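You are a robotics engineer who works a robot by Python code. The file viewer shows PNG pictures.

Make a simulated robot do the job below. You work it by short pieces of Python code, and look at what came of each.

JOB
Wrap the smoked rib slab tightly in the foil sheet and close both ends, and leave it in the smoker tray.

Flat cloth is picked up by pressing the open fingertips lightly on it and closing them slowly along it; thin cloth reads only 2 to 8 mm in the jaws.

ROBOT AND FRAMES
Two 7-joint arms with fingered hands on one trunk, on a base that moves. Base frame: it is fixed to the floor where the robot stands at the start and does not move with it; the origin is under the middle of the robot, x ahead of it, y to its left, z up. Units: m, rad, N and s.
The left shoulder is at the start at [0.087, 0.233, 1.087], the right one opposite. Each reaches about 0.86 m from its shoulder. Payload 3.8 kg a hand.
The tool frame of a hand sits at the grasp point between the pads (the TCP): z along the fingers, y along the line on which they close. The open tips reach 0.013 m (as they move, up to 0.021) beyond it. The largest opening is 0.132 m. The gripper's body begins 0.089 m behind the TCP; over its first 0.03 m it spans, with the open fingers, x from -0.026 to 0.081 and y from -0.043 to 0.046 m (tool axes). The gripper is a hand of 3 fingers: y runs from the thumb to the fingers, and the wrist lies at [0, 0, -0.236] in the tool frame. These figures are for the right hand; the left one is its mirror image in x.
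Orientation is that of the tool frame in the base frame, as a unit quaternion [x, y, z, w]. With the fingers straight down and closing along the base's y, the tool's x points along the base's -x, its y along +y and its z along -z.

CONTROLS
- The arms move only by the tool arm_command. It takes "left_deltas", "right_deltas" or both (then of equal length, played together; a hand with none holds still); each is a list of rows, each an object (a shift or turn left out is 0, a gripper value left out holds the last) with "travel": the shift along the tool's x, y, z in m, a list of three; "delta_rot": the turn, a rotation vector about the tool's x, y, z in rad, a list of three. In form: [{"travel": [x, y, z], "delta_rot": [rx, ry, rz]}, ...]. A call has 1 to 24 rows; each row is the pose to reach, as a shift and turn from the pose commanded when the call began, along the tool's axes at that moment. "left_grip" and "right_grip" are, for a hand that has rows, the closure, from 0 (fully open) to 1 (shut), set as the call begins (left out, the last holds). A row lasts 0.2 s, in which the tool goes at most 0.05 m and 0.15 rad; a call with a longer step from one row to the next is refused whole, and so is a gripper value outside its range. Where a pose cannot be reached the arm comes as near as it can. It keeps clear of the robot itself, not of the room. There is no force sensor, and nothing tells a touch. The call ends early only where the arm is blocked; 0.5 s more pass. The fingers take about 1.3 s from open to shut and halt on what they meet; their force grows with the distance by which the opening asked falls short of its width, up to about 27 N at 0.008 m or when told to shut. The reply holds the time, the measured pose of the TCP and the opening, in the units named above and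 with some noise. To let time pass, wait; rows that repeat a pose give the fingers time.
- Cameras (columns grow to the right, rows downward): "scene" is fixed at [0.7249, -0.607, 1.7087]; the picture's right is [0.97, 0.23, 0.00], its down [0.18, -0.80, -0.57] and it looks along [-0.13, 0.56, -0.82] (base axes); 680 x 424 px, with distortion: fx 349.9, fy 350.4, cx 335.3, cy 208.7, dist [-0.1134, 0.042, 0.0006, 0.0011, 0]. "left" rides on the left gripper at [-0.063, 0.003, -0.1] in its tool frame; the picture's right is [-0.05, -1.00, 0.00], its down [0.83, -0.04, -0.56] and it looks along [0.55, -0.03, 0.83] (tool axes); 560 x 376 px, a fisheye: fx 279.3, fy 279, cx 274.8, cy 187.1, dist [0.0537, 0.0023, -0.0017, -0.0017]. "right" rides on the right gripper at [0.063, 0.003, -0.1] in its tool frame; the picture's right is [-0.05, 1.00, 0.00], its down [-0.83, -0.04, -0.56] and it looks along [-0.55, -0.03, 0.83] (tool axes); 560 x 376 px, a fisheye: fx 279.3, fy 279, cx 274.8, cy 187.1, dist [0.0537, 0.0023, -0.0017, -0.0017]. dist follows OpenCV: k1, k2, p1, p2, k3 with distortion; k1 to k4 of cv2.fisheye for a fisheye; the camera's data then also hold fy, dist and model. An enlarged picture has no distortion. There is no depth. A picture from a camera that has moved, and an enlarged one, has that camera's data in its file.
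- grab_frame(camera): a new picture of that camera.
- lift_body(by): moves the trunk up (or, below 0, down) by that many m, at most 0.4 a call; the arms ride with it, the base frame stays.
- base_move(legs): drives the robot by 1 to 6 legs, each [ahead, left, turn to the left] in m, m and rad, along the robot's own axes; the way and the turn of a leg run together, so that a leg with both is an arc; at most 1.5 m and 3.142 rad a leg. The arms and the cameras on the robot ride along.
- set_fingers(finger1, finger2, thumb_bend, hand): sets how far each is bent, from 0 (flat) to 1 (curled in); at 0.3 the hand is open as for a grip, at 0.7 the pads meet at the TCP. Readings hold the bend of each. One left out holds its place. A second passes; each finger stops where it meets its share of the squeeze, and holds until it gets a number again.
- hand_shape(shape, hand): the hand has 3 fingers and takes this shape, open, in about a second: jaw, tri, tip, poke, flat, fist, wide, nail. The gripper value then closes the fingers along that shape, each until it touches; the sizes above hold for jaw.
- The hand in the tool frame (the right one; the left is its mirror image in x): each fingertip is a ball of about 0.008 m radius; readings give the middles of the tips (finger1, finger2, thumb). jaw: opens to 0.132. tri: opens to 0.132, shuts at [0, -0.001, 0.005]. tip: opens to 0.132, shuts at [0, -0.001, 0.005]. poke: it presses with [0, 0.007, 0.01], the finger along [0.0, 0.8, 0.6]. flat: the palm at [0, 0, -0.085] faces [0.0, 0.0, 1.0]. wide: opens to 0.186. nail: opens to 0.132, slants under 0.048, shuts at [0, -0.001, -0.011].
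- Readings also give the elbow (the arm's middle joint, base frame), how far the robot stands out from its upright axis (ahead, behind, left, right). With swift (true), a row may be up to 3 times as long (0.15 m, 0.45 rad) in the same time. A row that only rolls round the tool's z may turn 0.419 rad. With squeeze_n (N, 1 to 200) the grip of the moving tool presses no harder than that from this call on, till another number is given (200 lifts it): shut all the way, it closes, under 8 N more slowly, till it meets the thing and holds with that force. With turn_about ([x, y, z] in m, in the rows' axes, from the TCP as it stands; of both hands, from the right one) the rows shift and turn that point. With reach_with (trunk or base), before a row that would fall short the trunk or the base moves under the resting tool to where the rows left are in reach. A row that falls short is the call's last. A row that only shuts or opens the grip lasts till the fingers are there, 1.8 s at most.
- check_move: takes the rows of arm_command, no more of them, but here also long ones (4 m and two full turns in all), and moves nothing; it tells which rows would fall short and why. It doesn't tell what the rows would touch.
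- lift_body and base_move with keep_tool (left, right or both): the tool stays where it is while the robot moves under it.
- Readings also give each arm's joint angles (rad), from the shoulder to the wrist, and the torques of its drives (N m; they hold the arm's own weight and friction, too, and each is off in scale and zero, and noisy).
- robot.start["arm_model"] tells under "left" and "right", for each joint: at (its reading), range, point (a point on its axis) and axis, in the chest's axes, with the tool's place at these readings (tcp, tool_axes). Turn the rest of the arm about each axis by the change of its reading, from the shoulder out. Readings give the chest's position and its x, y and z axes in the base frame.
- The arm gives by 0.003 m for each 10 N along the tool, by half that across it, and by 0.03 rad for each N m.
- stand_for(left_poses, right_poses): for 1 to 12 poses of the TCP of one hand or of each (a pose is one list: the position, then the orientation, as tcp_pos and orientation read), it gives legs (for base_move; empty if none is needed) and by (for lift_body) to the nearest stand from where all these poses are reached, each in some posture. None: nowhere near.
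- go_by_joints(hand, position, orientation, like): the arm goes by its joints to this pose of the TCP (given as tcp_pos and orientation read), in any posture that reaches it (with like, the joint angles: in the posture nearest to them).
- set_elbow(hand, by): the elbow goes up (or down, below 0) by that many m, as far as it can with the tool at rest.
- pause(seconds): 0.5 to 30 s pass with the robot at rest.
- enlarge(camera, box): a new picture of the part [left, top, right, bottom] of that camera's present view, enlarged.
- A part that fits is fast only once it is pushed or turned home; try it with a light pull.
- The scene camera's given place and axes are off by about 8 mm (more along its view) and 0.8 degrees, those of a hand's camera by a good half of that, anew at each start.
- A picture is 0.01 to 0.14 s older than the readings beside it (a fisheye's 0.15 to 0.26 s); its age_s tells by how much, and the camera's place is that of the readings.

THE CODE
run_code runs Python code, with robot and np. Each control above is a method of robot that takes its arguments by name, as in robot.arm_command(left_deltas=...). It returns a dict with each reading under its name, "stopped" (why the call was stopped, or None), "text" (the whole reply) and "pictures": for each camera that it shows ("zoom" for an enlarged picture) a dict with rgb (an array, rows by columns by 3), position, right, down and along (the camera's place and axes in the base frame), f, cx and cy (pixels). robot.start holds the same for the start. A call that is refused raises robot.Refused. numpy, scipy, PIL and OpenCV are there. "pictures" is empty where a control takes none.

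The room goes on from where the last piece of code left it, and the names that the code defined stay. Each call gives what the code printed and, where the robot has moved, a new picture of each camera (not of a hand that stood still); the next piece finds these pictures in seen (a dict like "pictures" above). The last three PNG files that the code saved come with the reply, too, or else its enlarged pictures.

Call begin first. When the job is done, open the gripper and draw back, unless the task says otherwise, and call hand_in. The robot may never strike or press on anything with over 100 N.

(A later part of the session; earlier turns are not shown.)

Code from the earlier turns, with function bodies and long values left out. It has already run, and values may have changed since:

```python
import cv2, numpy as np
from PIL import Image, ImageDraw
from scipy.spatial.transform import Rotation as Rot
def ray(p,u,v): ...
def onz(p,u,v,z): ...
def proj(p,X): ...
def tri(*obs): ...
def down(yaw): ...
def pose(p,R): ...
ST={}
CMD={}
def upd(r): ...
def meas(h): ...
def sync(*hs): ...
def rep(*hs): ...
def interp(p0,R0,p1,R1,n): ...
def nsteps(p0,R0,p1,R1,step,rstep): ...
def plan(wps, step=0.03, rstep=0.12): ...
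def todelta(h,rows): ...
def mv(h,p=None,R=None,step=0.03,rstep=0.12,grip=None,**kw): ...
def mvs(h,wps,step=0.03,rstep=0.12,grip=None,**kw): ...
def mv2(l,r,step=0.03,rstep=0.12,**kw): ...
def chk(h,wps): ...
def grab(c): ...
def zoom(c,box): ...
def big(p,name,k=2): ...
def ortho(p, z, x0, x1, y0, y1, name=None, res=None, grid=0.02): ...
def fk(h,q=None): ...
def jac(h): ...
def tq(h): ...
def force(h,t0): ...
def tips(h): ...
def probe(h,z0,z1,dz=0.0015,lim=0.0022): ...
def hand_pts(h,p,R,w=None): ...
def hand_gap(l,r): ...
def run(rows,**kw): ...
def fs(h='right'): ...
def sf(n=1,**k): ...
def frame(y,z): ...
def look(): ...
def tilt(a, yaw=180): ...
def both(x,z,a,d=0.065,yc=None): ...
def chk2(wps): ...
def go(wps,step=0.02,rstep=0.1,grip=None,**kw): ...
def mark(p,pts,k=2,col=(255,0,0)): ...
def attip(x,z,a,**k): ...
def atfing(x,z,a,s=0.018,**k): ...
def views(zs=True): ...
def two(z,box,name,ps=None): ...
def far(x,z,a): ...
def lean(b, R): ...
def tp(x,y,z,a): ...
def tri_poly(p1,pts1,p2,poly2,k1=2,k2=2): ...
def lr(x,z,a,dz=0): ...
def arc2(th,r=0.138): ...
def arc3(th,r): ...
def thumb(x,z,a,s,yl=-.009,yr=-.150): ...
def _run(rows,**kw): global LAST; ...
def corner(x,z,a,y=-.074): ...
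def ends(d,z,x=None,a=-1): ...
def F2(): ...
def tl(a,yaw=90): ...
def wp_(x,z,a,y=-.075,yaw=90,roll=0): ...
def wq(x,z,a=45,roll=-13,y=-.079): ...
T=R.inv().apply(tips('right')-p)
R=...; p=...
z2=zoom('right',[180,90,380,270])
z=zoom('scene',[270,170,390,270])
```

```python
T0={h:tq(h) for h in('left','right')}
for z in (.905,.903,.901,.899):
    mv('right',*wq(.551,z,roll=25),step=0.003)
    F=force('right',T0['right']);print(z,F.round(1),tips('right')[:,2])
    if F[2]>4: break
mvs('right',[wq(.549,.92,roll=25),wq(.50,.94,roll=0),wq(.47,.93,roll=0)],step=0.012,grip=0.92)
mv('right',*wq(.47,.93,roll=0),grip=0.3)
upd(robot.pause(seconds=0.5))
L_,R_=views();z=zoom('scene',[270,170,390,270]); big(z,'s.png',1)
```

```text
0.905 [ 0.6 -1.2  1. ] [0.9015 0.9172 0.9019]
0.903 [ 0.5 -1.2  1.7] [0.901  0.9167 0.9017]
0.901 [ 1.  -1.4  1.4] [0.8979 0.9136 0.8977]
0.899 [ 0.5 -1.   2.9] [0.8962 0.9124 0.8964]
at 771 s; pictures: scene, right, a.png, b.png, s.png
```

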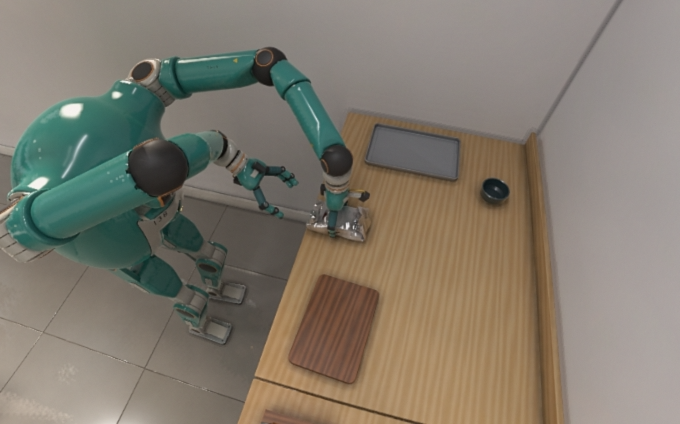

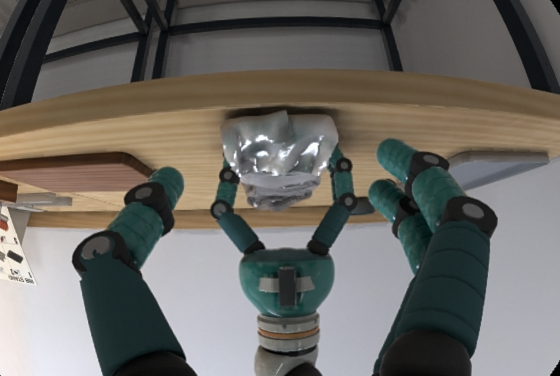

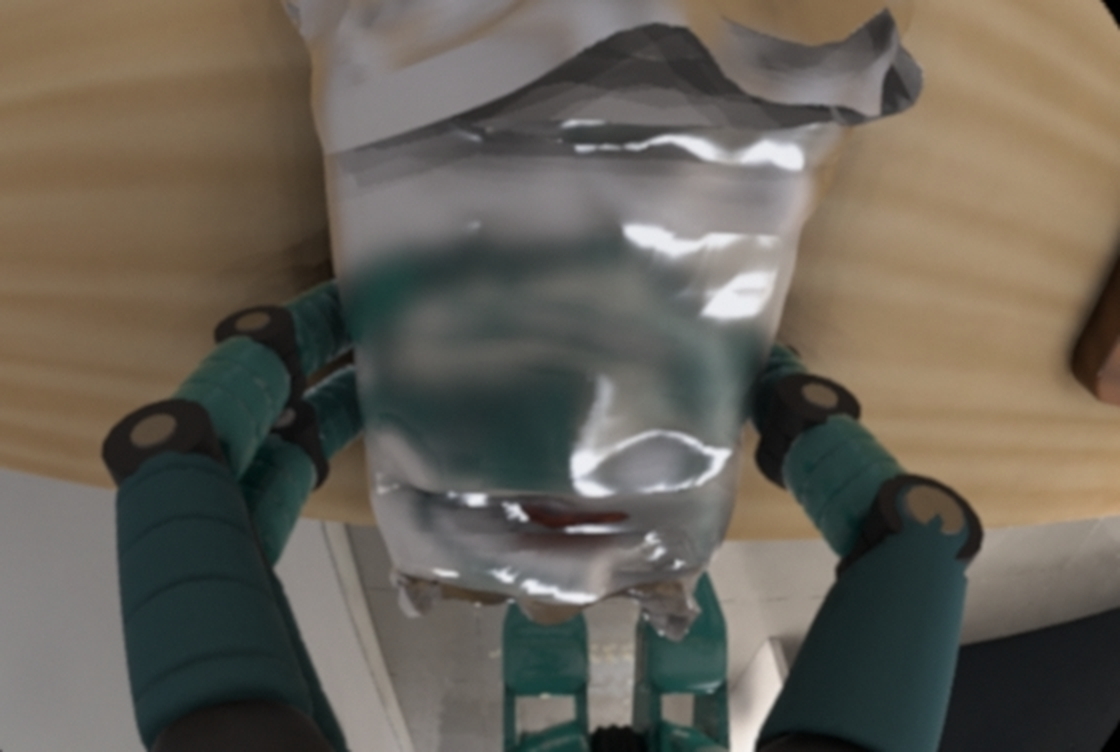

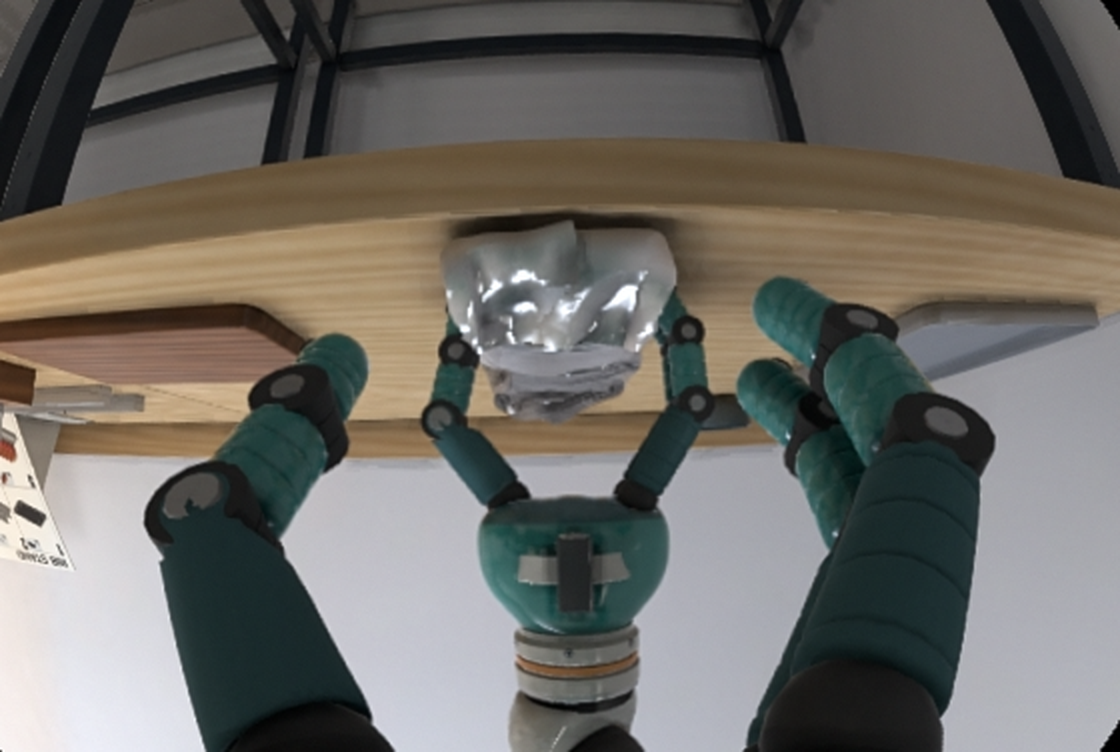

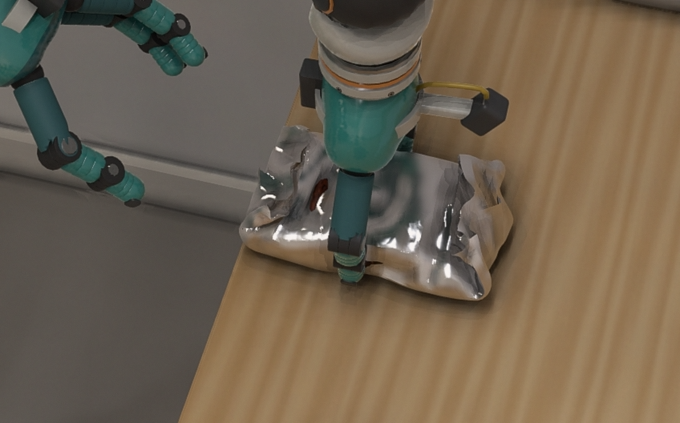

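```python
mv('right',[.44,-.30,1.02],tilt(20,120),step=0.03)
p=CMD['left'][0].copy();print(p)
chk('left',[(p+[0,0,.02],down(90)),([.62,-.079,.90],down(135)),([.635,-.079,.90],down(180)),([.635,-.079,.88],down(180))])
rep('left','right')
```

```text
[ 0.608 -0.076  0.88 ]
every row is in reach
left fingertips at the last pose, as now bent (base frame): [[0.587, -0.068, 0.875], [0.587, -0.092, 0.875], [0.686, -0.08, 0.876]]
left p [ 0.609  -0.0765  0.8802] y [-0.004  1.    -0.002] z [ 0.002 -0.002 -1.   ] w 0.0802 elb [0.3956 0.11   1.2071] q [ 1.983  0.724 -1.801  1.229 -1.21   1.218 -0.75 ]
right p [ 0.4389 -0.2997  1.0221] y [-0.474  0.864 -0.167] z [ 0.345  0.008 -0.939] w 0.0902 elb [ 0.2991 -0.5774  1.3533] q [ 2.498  1.119 -1.871  2.288  1.655 -1.131 -0.48 ]
t 772.7 stop None base [0.0229, -0.1921, 0.003] out [0.674, 0.28, 0.382, 0.456] trunk [-0.438, 0.043]
at 773 s; pictures: scene, right
```

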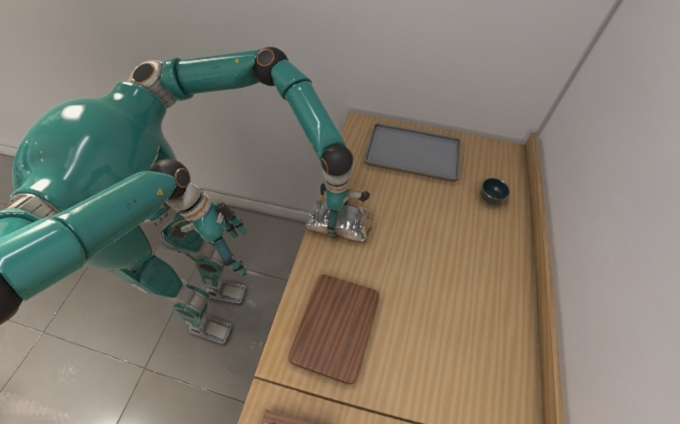

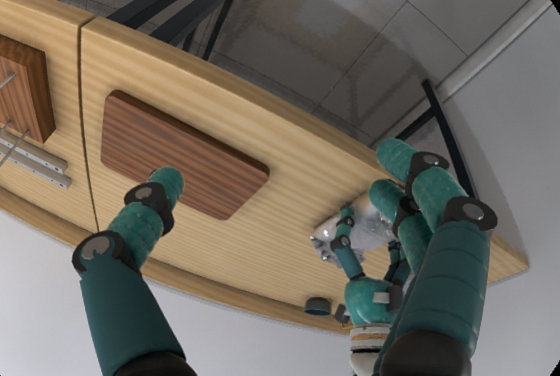

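```python
mv('left',p,down(90),grip=1.0,squeeze_n=17)
upd(robot.pause(seconds=0.6));print(ST['left_grip_width'])
mv('left',p+[0,0,.015],down(90),step=0.005)
print(ST['left_grip_width'])
mvs('left',[([.622,-.078,.895],down(135)),([.635,-.079,.895],down(180))],step=0.01,rstep=0.1)
mv('left',[.635,-.079,.881],down(180),step=0.004)
rep('left')
mv('right',*wq(.48,.915,roll=0),step=0.03,grip=0.0)
L_,R_=views();z=zoom('scene',[275,170,395,270]); big(z,'s.png',1)
```

```text
0.0789
0.0791
 err left [ 0.0011 -0.0021  0.004 ] 0.007
left p [ 0.6361 -0.0811  0.885 ] y [-1.     0.    -0.007] z [ 0.007  0.001 -1.   ] w 0.0796 elb [0.4013 0.0755 1.2174] q [ 2.051  0.621 -1.96   1.044 -1.028  1.189  0.679]
t 782.7 stop None base [0.0229, -0.1921, 0.003] out [0.69, 0.28, 0.347, 0.456] trunk [-0.438, 0.043]
at 787 s; pictures: scene, right, left, a.png, b.png, s.png
```

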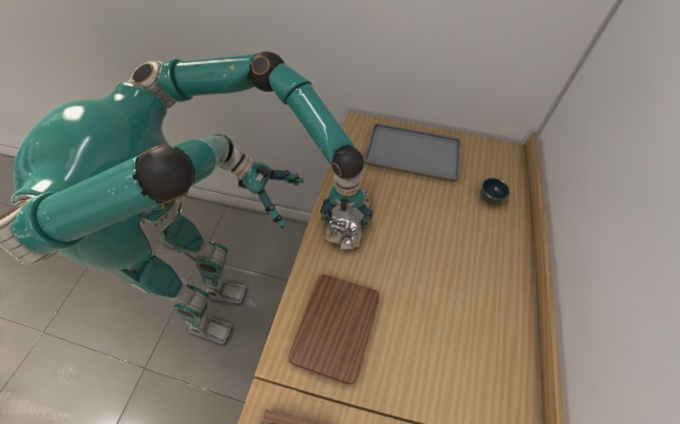

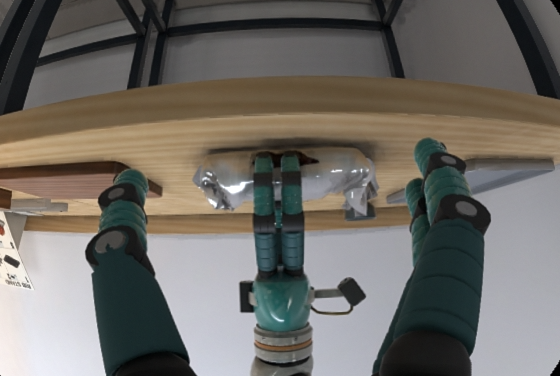

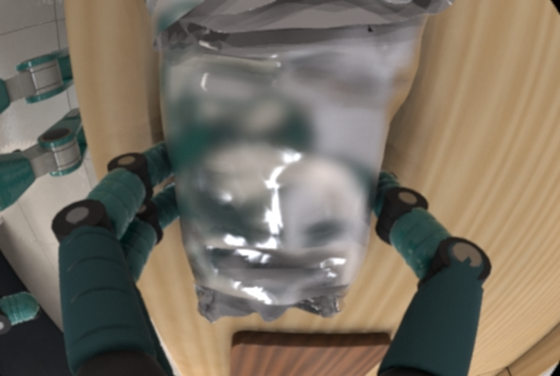

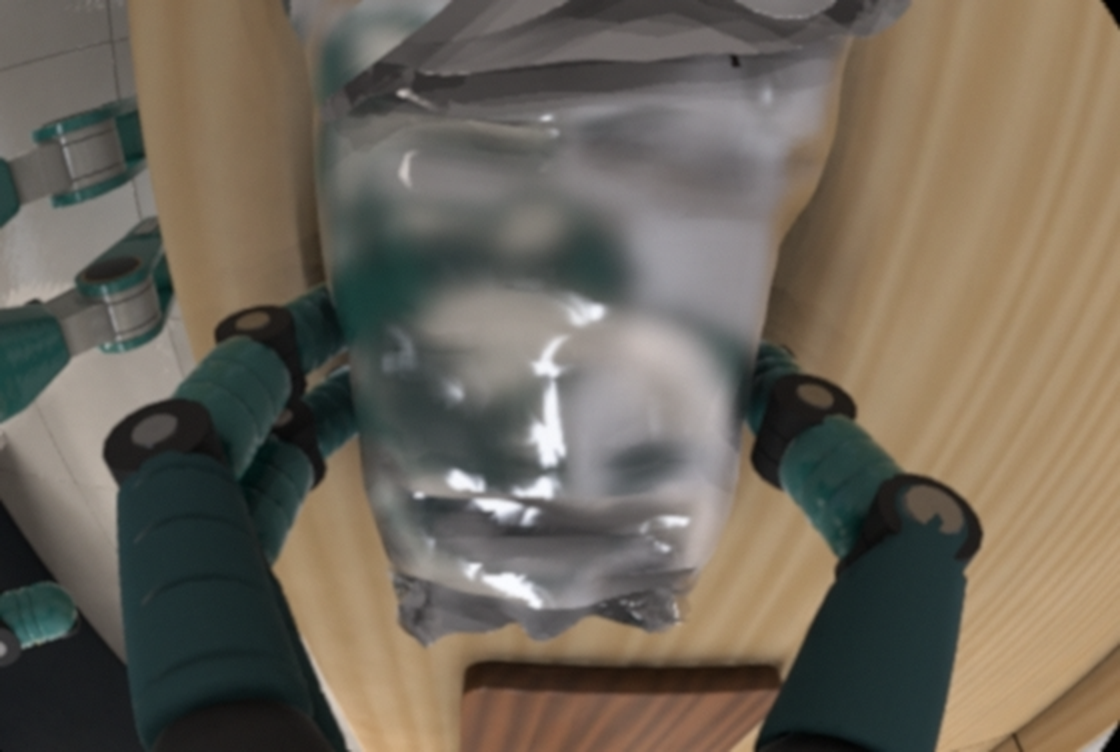

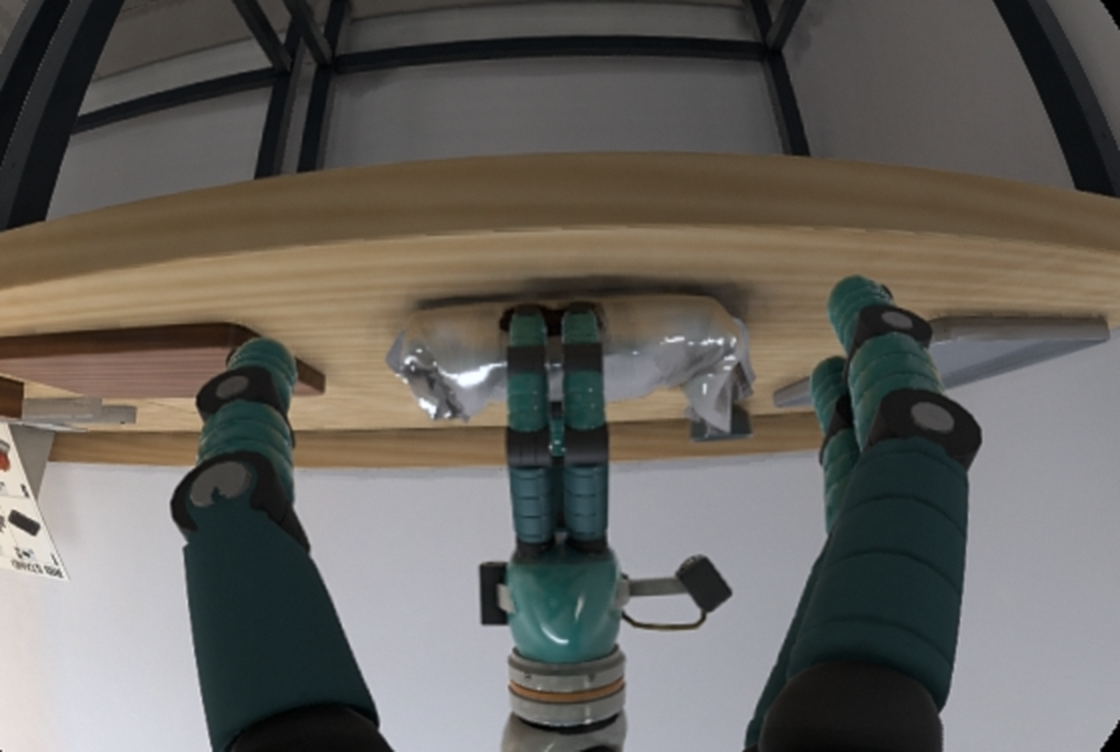

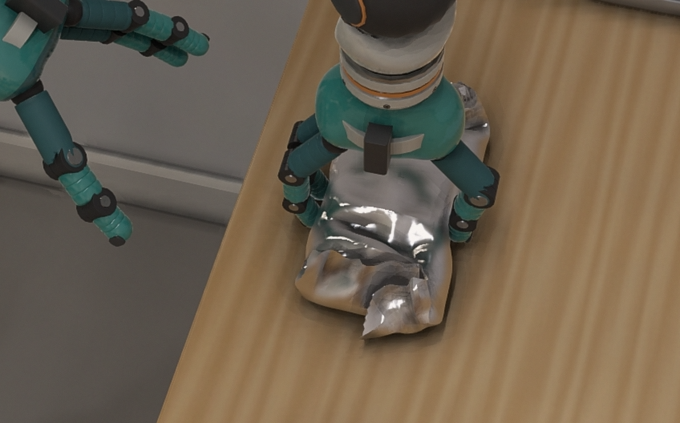

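```python
mv('left',[.635,-.079,.884],down(180),grip=0.15)
upd(robot.pause(seconds=0.6))
mv('left',[.635,-.079,.93],down(180),step=0.015)
mv('left',[.635,-.04,1.0],down(180),step=0.025,grip=0)
rep('left')
L_,R_=views();z=zoom('scene',[285,170,405,270]); big(z,'s.png',1)
z2=zoom('right',[180,110,390,250]); Image.fromarray(z2['rgb'][::-1,::-1]).save('b.png')
```

```text
left p [ 0.6342 -0.042   1.0014] y [-1.     0.001 -0.001] z [ 0.001 -0.001 -1.   ] w 0.1314 elb [0.3759 0.1068 1.276 ] q [ 2.227  0.77  -1.939  1.073 -0.965  1.382  0.602]
t 793.3 stop None base [0.0229, -0.1921, 0.003] out [0.699, 0.28, 0.378, 0.31] trunk [-0.438, 0.043]
at 793 s; pictures: scene, left, a.png, s.png, b.png
```

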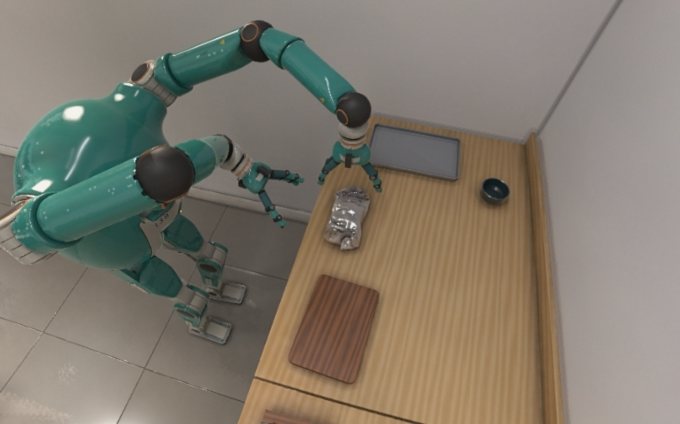

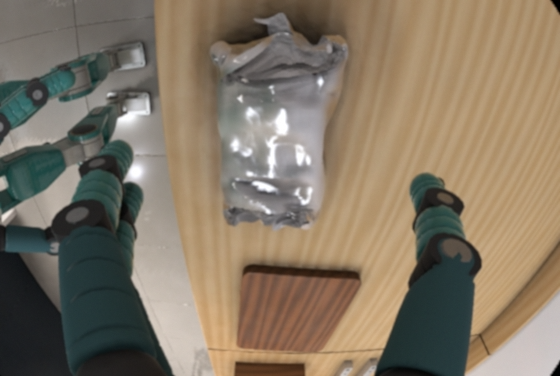

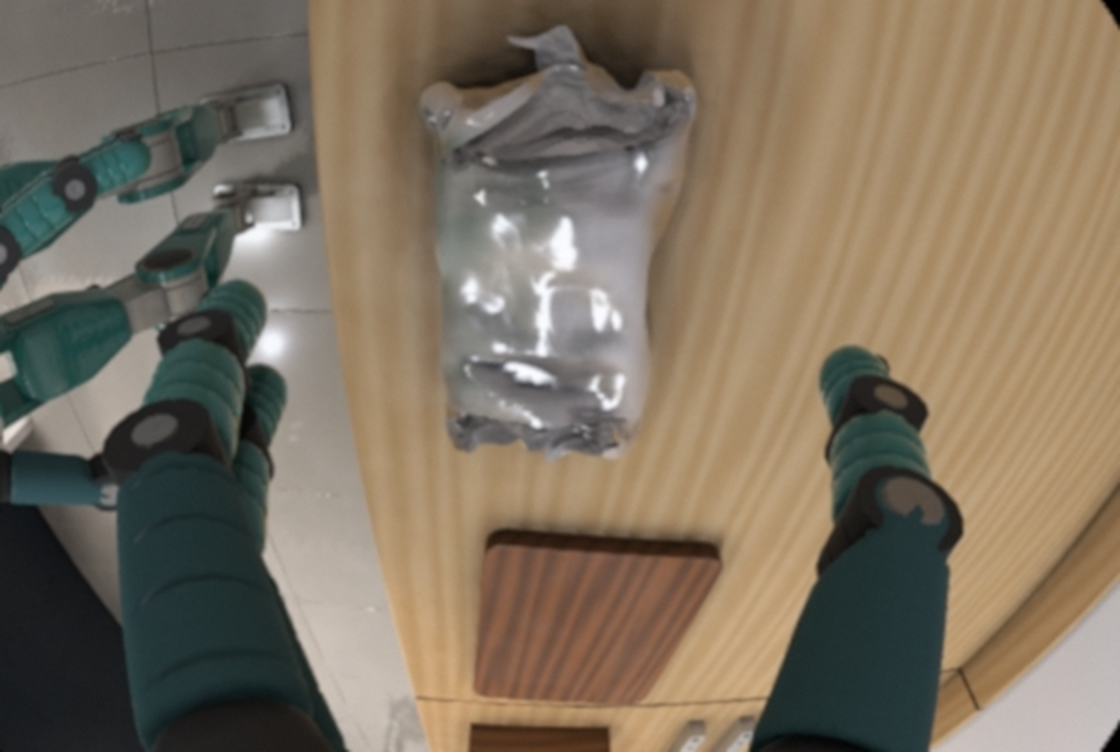

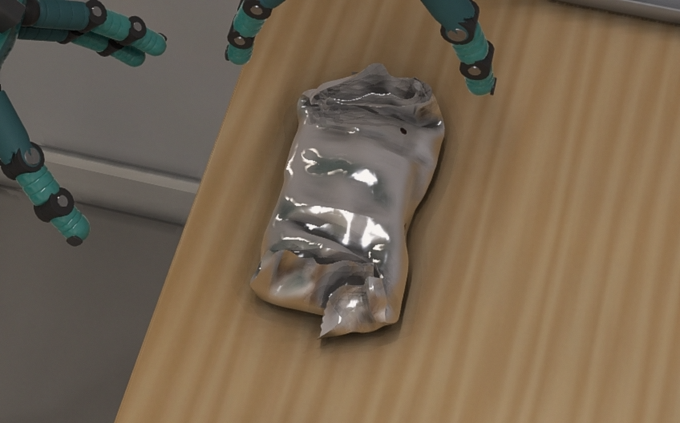

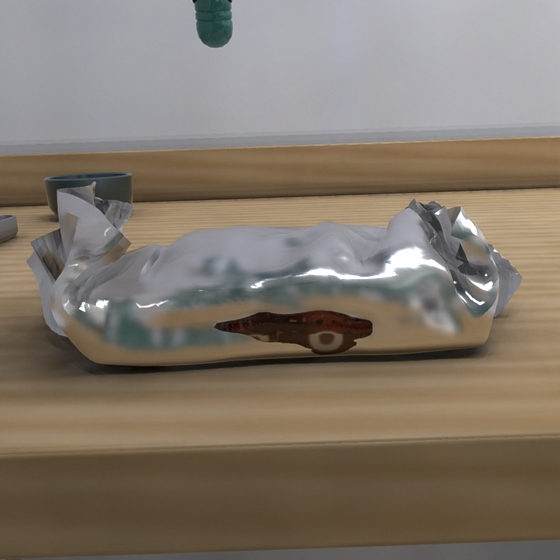

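```python
z2=zoom('right',[235,140,325,190]); Image.fromarray(z2['rgb'][::-1,::-1]).save('b.png')
two(0.885,(0.56,0.71,-0.19,0.04),'a.png',ps=(L_,z))
ortho(L_,0.868,0.56,0.71,-0.19,0.04,'c.png')
```

```text
at 793 s; pictures: b.png, a.png, c.png
```

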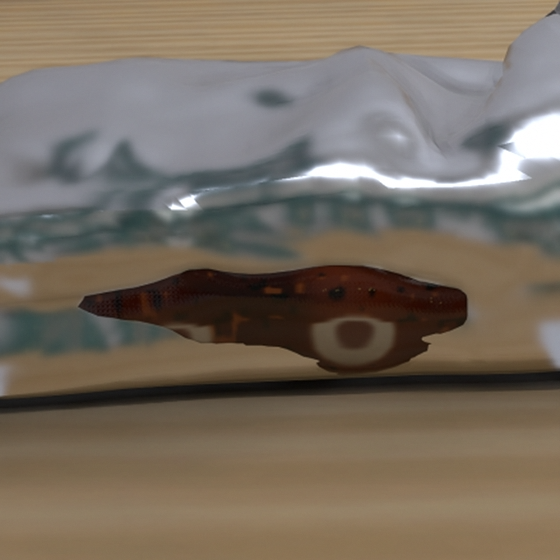

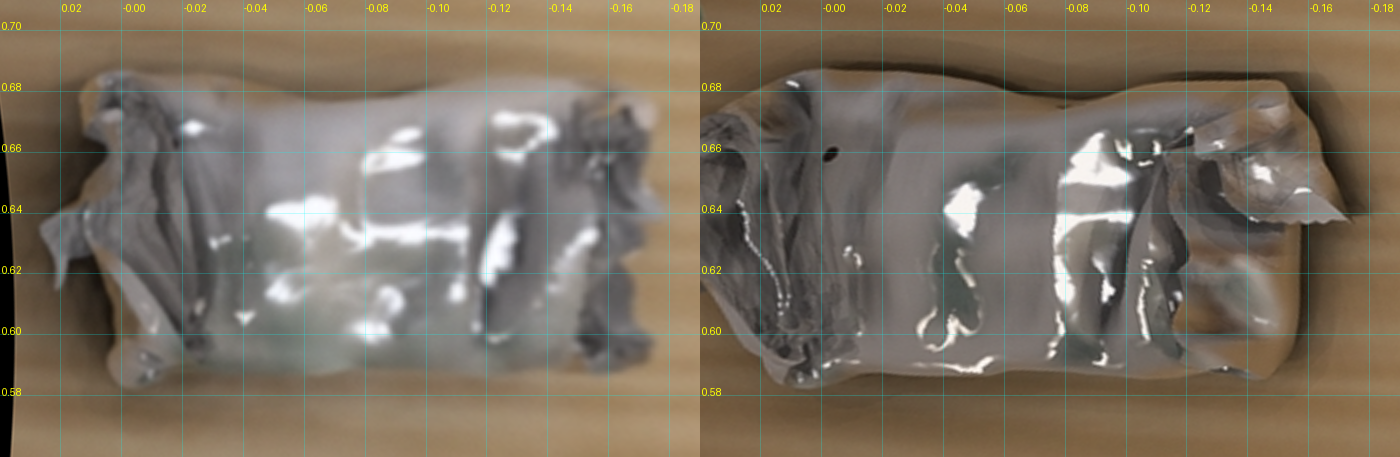

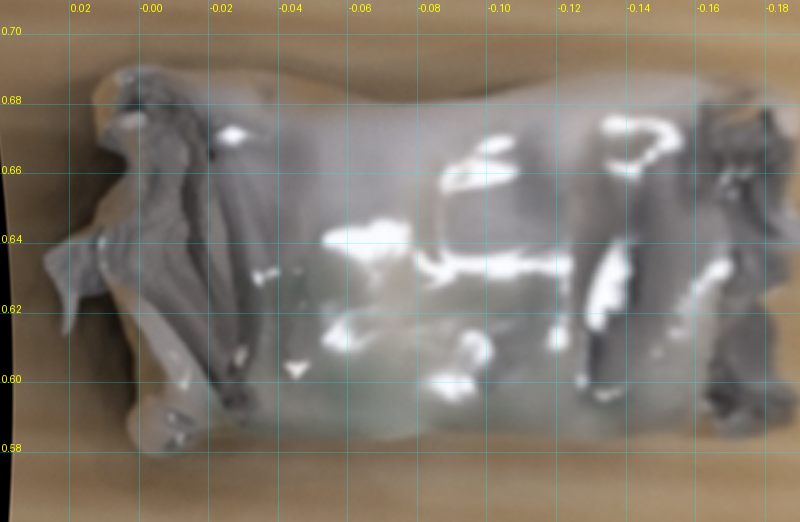

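```python
def LP(y,z,x=.637,b=22,roll=0):
    R=lean(b,down(180))*Rot.from_rotvec([0,0,np.radians(roll)]);return (np.array([x,y,z])-R.apply([0,0,.005]),R)
def RP(y,z,x=.637,b=22,roll=0):
    R=lean(-b,down(180))*Rot.from_rotvec([0,0,np.radians(roll)]);return (np.array([x,y,z])-R.apply([0,0,.005]),R)
chk('left',[LP(.055,.96),LP(.055,.88),LP(-.03,.90)])
chk('right',[([.50,-.22,1.0],tilt(20,130)),RP(-.205,.96),RP(-.205,.88),RP(-.125,.90)])
mv('left',*LP(.055,.96),step=0.02,grip=0.92,squeeze_n=10)
mvs('right',[([.50,-.22,1.0],tilt(20,130)),RP(-.205,.96)],step=0.03,grip=0.92,squeeze_n=10)
rep('left','right');print(tips('left'),tips('right'))
L_,R_=views()
```

```text
every row is in reach
left fingertips at the last pose, as now bent (base frame): [[0.563, -0.019, 0.895], [0.563, -0.042, 0.904], [0.712, -0.03, 0.901]]
every row is in reach
right fingertips at the last pose, as now bent (base frame): [[0.562, -0.136, 0.897], [0.562, -0.114, 0.906], [0.711, -0.125, 0.902]]
left p [0.6383 0.0561 0.9653] y [-1.  0.  0.] z [ 0.    -0.375 -0.927] w 0.0093 elb [0.3516 0.2133 1.2268] q [ 1.97   1.07  -1.791  1.056 -0.778  1.281  0.227]
right p [ 0.6368 -0.2094  0.9666] y [-1.    -0.008  0.003] z [-0.006  0.373 -0.928] w 0.0092 elb [ 0.4008 -0.4805  1.2043] q [ 1.95   0.684 -1.513  1.035  2.101 -1.239 -2.454]
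t 798.6 stop None base [0.023, -0.1921, 0.003] out [0.675, 0.28, 0.477, 0.364] trunk [-0.438, 0.043]
[[0.625  0.0645 0.9559]
 [0.6255 0.0439 0.9646]
 [0.6523 0.0544 0.9618]] [[ 0.6237 -0.2197  0.9577]
 [ 0.6239 -0.1971  0.9663]
 [ 0.6523 -0.2074  0.9625]]
at 799 s; pictures: scene, right, left, a.png, b.png
```

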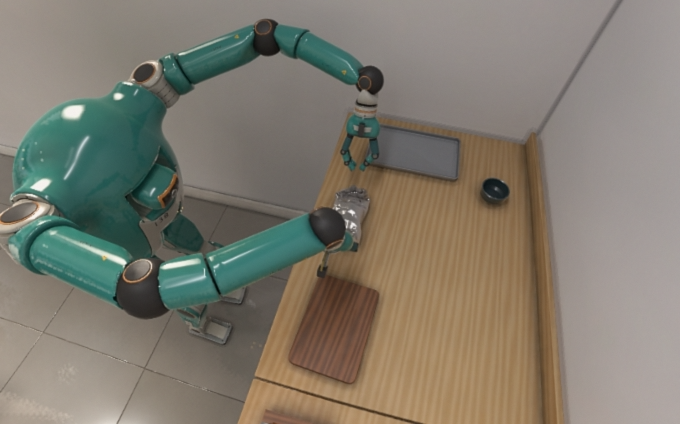

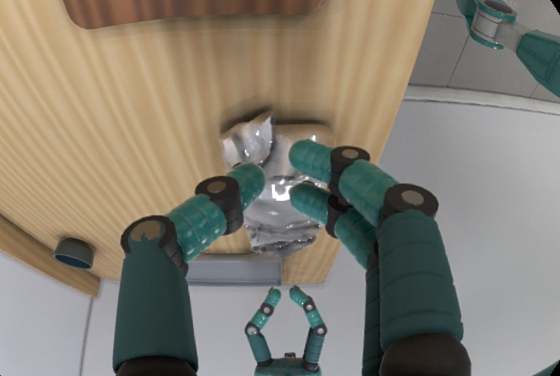

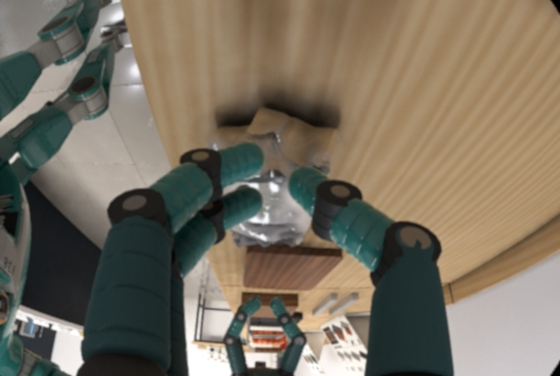

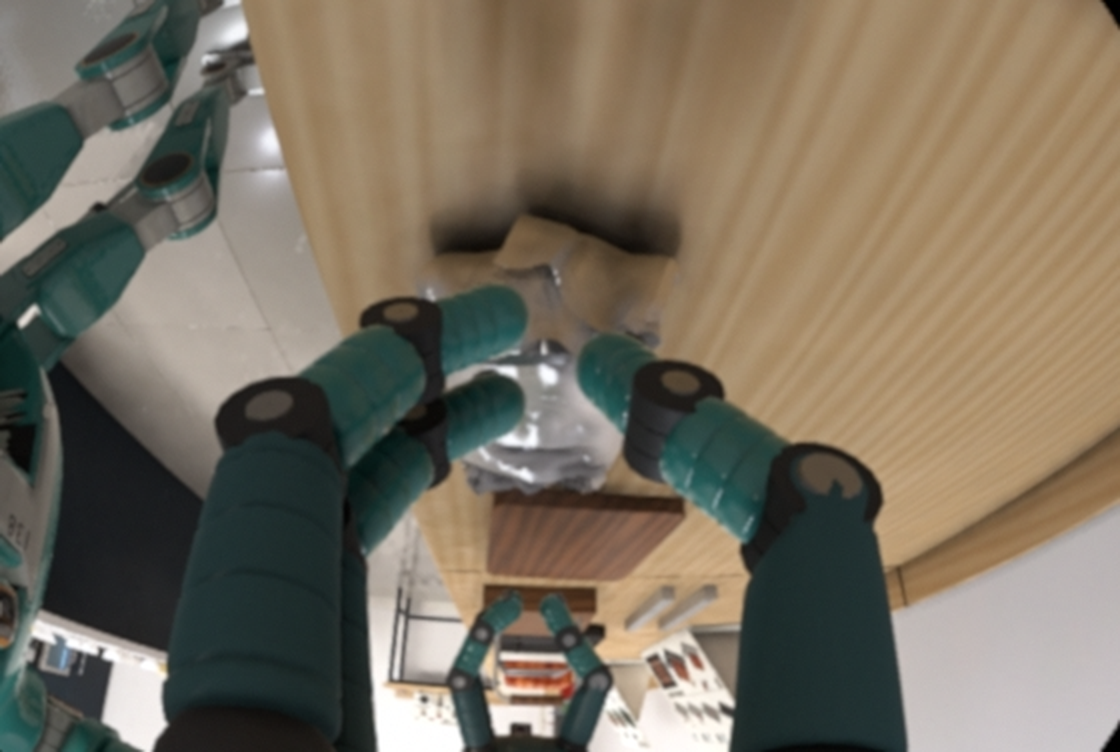

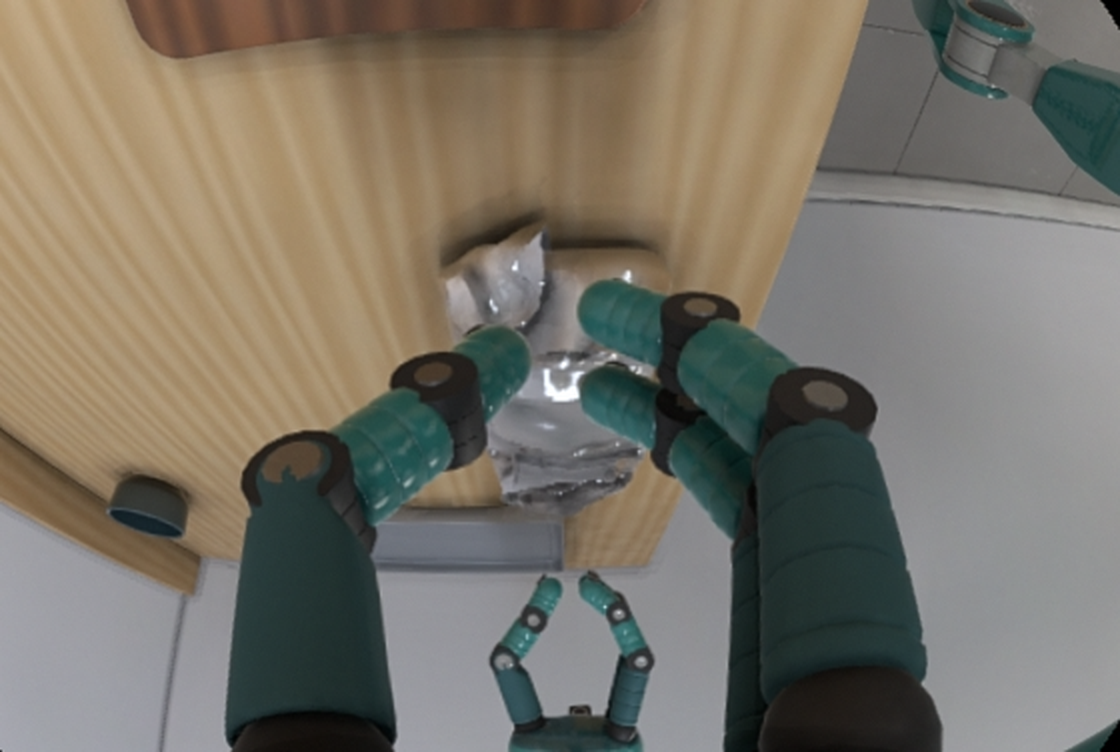

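```python
def BW(yl,yr,z,x=.640,roll=22,b=22,zl=None,xl=None):
    return {'left':LP(yl,z if zl is None else zl,x if xl is None else xl,b,roll),'right':RP(yr,z,x,b,-roll)}
go([BW(.05,-.203,.92),BW(.047,-.200,.882)],step=0.015)
go([BW(.043,-.196,.882)],step=0.004)
T0={h:tq(h) for h in('left','right')}
print(tips('left'),tips('right'))
for d in np.arange(.004,.033,.004):
    go([BW(.043-d,-.196+d,.882)],step=0.004)
    F=F2();print(round(d,3),F,tips('left')[:,1].round(4),tips('right')[:,1].round(4))
    if F[0][1]>3 and F[1][1]<-3: break
    if abs(F[0][1])>6 or abs(F[1][1])>6: break
L_,R_=views();z=zoom('scene',[285,170,405,270]); big(z,'s.png',1)
```

```text
[[0.6331 0.0561 0.8735]
 [0.6251 0.0369 0.8818]
 [0.654  0.0372 0.883 ]] [[ 0.6324 -0.2125  0.8765]
 [ 0.6236 -0.1914  0.8846]
 [ 0.6541 -0.1913  0.8851]]
0.004 [array([-1.1,  0. ,  1.1]), array([ 0.3,  1. , -0.7])] [0.0528 0.0336 0.0339] [-0.2083 -0.1872 -0.1871]
0.008 [array([-0.2, -0.1, -0.6]), array([0. , 0.7, 0.2])] [0.0489 0.0297 0.03  ] [-0.2045 -0.1835 -0.1833]
0.012 [array([-0.6,  0.1, -0.2]), array([-0.7,  0.2,  0.6])] [0.0448 0.0256 0.0259] [-0.2    -0.1789 -0.1788]
0.016 [array([ 0.5, -0.8,  0.1]), array([ 0.2,  0.6, -0.8])] [0.0399 0.0207 0.021 ] [-0.1954 -0.1743 -0.1742]
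0.02 [array([-0.8,  0.6,  0.7]), array([ 0.1,  1.1, -0.9])] [0.0349 0.0157 0.016 ] [-0.1915 -0.1705 -0.1703]
0.024 [array([0.1, 1.2, 0.1]), array([-0.5, -0.8, -0.1])] [0.0323 0.0131 0.0135] [-0.1888 -0.1678 -0.1676]
0.028 [array([-0.5,  1.2, -0.4]), array([-0.1, -0.3, -0.5])] [0.0284 0.0092 0.0096] [-0.1836 -0.1625 -0.163 ]
0.032 [array([ 0.1,  5. , -0. ]), array([ 0.2, -6.1,  0.4])] [0.027  0.0075 0.0082] [-0.1819 -0.1608 -0.1619]
at 806 s; pictures: scene, right, left, a.png, b.png, s.png
```

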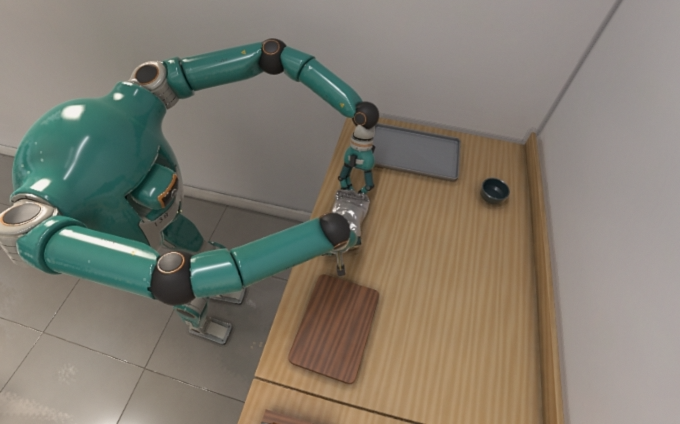

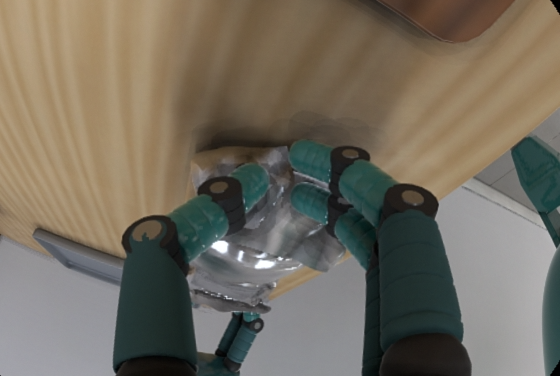

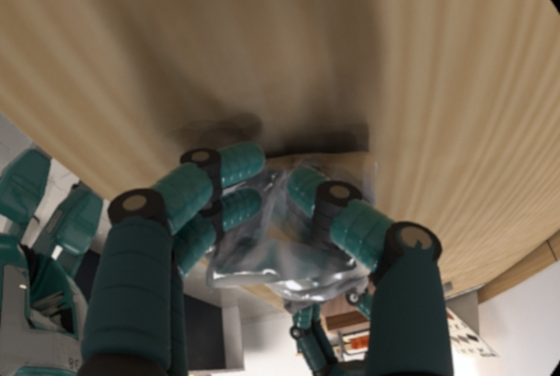

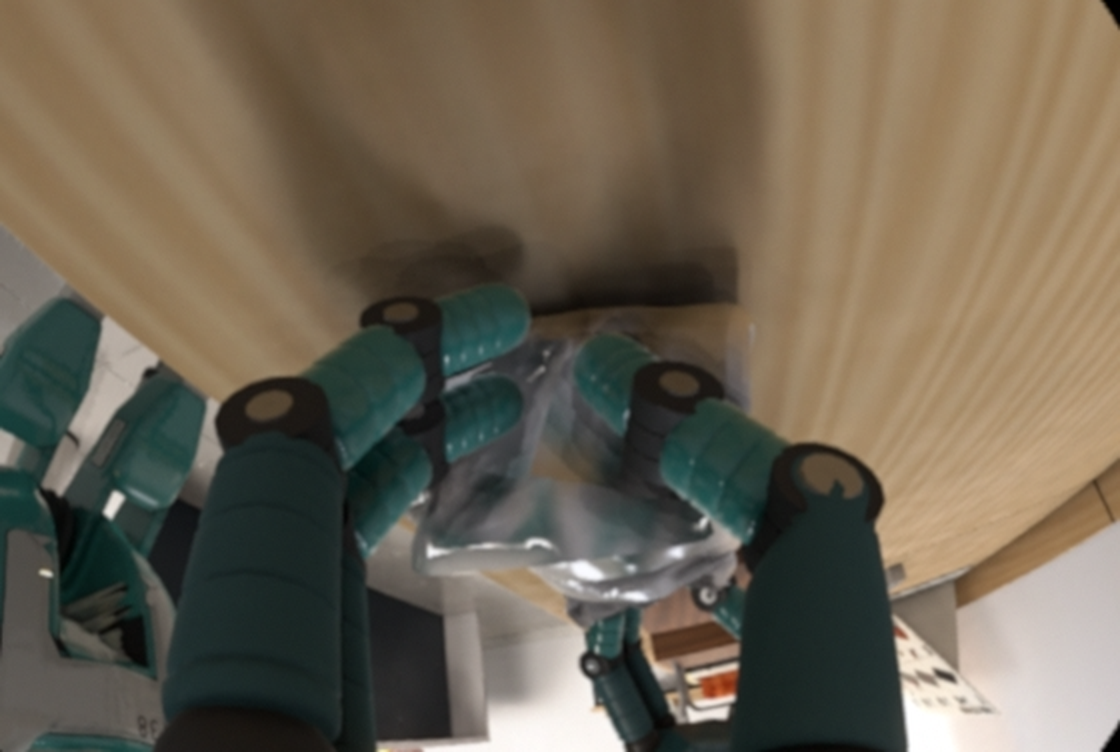

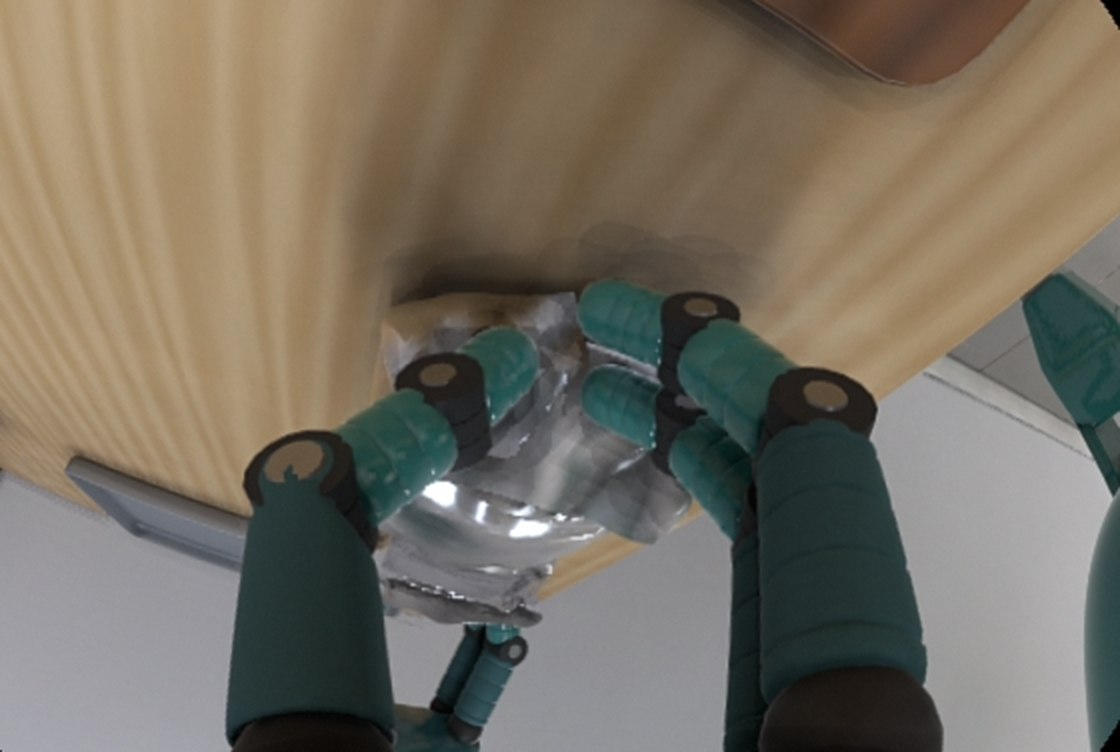

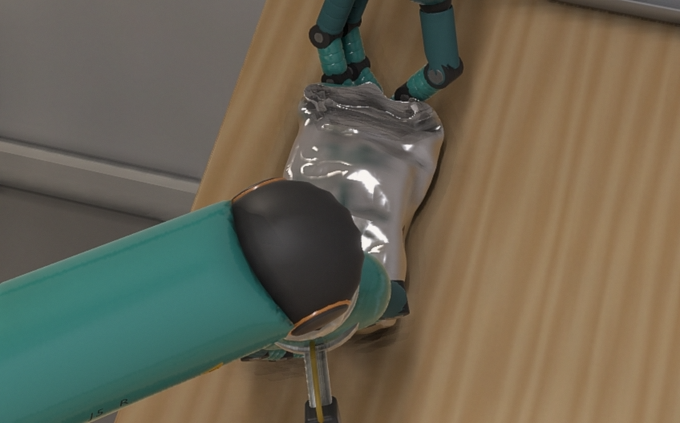

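```python
def BS(yl,z,**k): return BW(yl,-.153-yl,z,**k)
go([BS(.0135,.884),BS(.0135,.893)],step=0.003);print(F2())
go([BS(.009,.902,b=15),BS(-.002,.906,b=6)],step=0.003,rstep=0.05);print(F2())
go([BS(-.015,.906,b=0)],step=0.003,rstep=0.05);print(F2())
print(tips('left'),tips('right'))
T0={h:tq(h) for h in('left','right')}
for z in (.904,.902,.900,.898):
    go([BS(-.016,z,b=0)],step=0.003)
    F=F2();print(z,F,tips('left')[:,2].round(4),tips('right')[:,2].round(4))
    if F[0][2]>5 or F[1][2]>5: break
L_,R_=views();z=zoom('scene',[285,170,405,270]); big(z,'s.png',1)
```

```text
[array([ 0.6, -0.2, -0.8]), array([-0.1, -0.3, -0.7])]
[array([-2.4,  1.3,  0.8]), array([-1.1,  1.8,  0.4])]
[array([-2.3,  0.6,  0.4]), array([-0.6,  3.2,  1.7])]
[[ 0.6337 -0.0001  0.9046]
 [ 0.6253 -0.022   0.905 ]
 [ 0.656  -0.021   0.9056]] [[ 0.6311 -0.1555  0.9087]
 [ 0.6223 -0.1329  0.9085]
 [ 0.6517 -0.1339  0.9082]]
0.904 [array([-0.4,  0.2,  0.6]), array([-0.3, -0.7, -0.1])] [0.9021 0.9025 0.9043] [0.9073 0.9069 0.9067]
0.902 [array([ 1. , -0.5, -0.7]), array([-0. , -0.2, -0.4])] [0.901  0.9014 0.9032] [0.9046 0.9042 0.9042]
0.9 [array([-0. , -0.3,  1.9]), array([ 0.1, -1. ,  0.2])] [0.901  0.9019 0.9032] [0.9017 0.9014 0.9023]
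0.898 [array([-0.5,  0.2,  5.1]), array([0.1, 0.2, 0.2])] [0.8995 0.9004 0.9017] [0.8997 0.8993 0.8997]
at 816 s; pictures: scene, right, left, a.png, b.png, s.png
```

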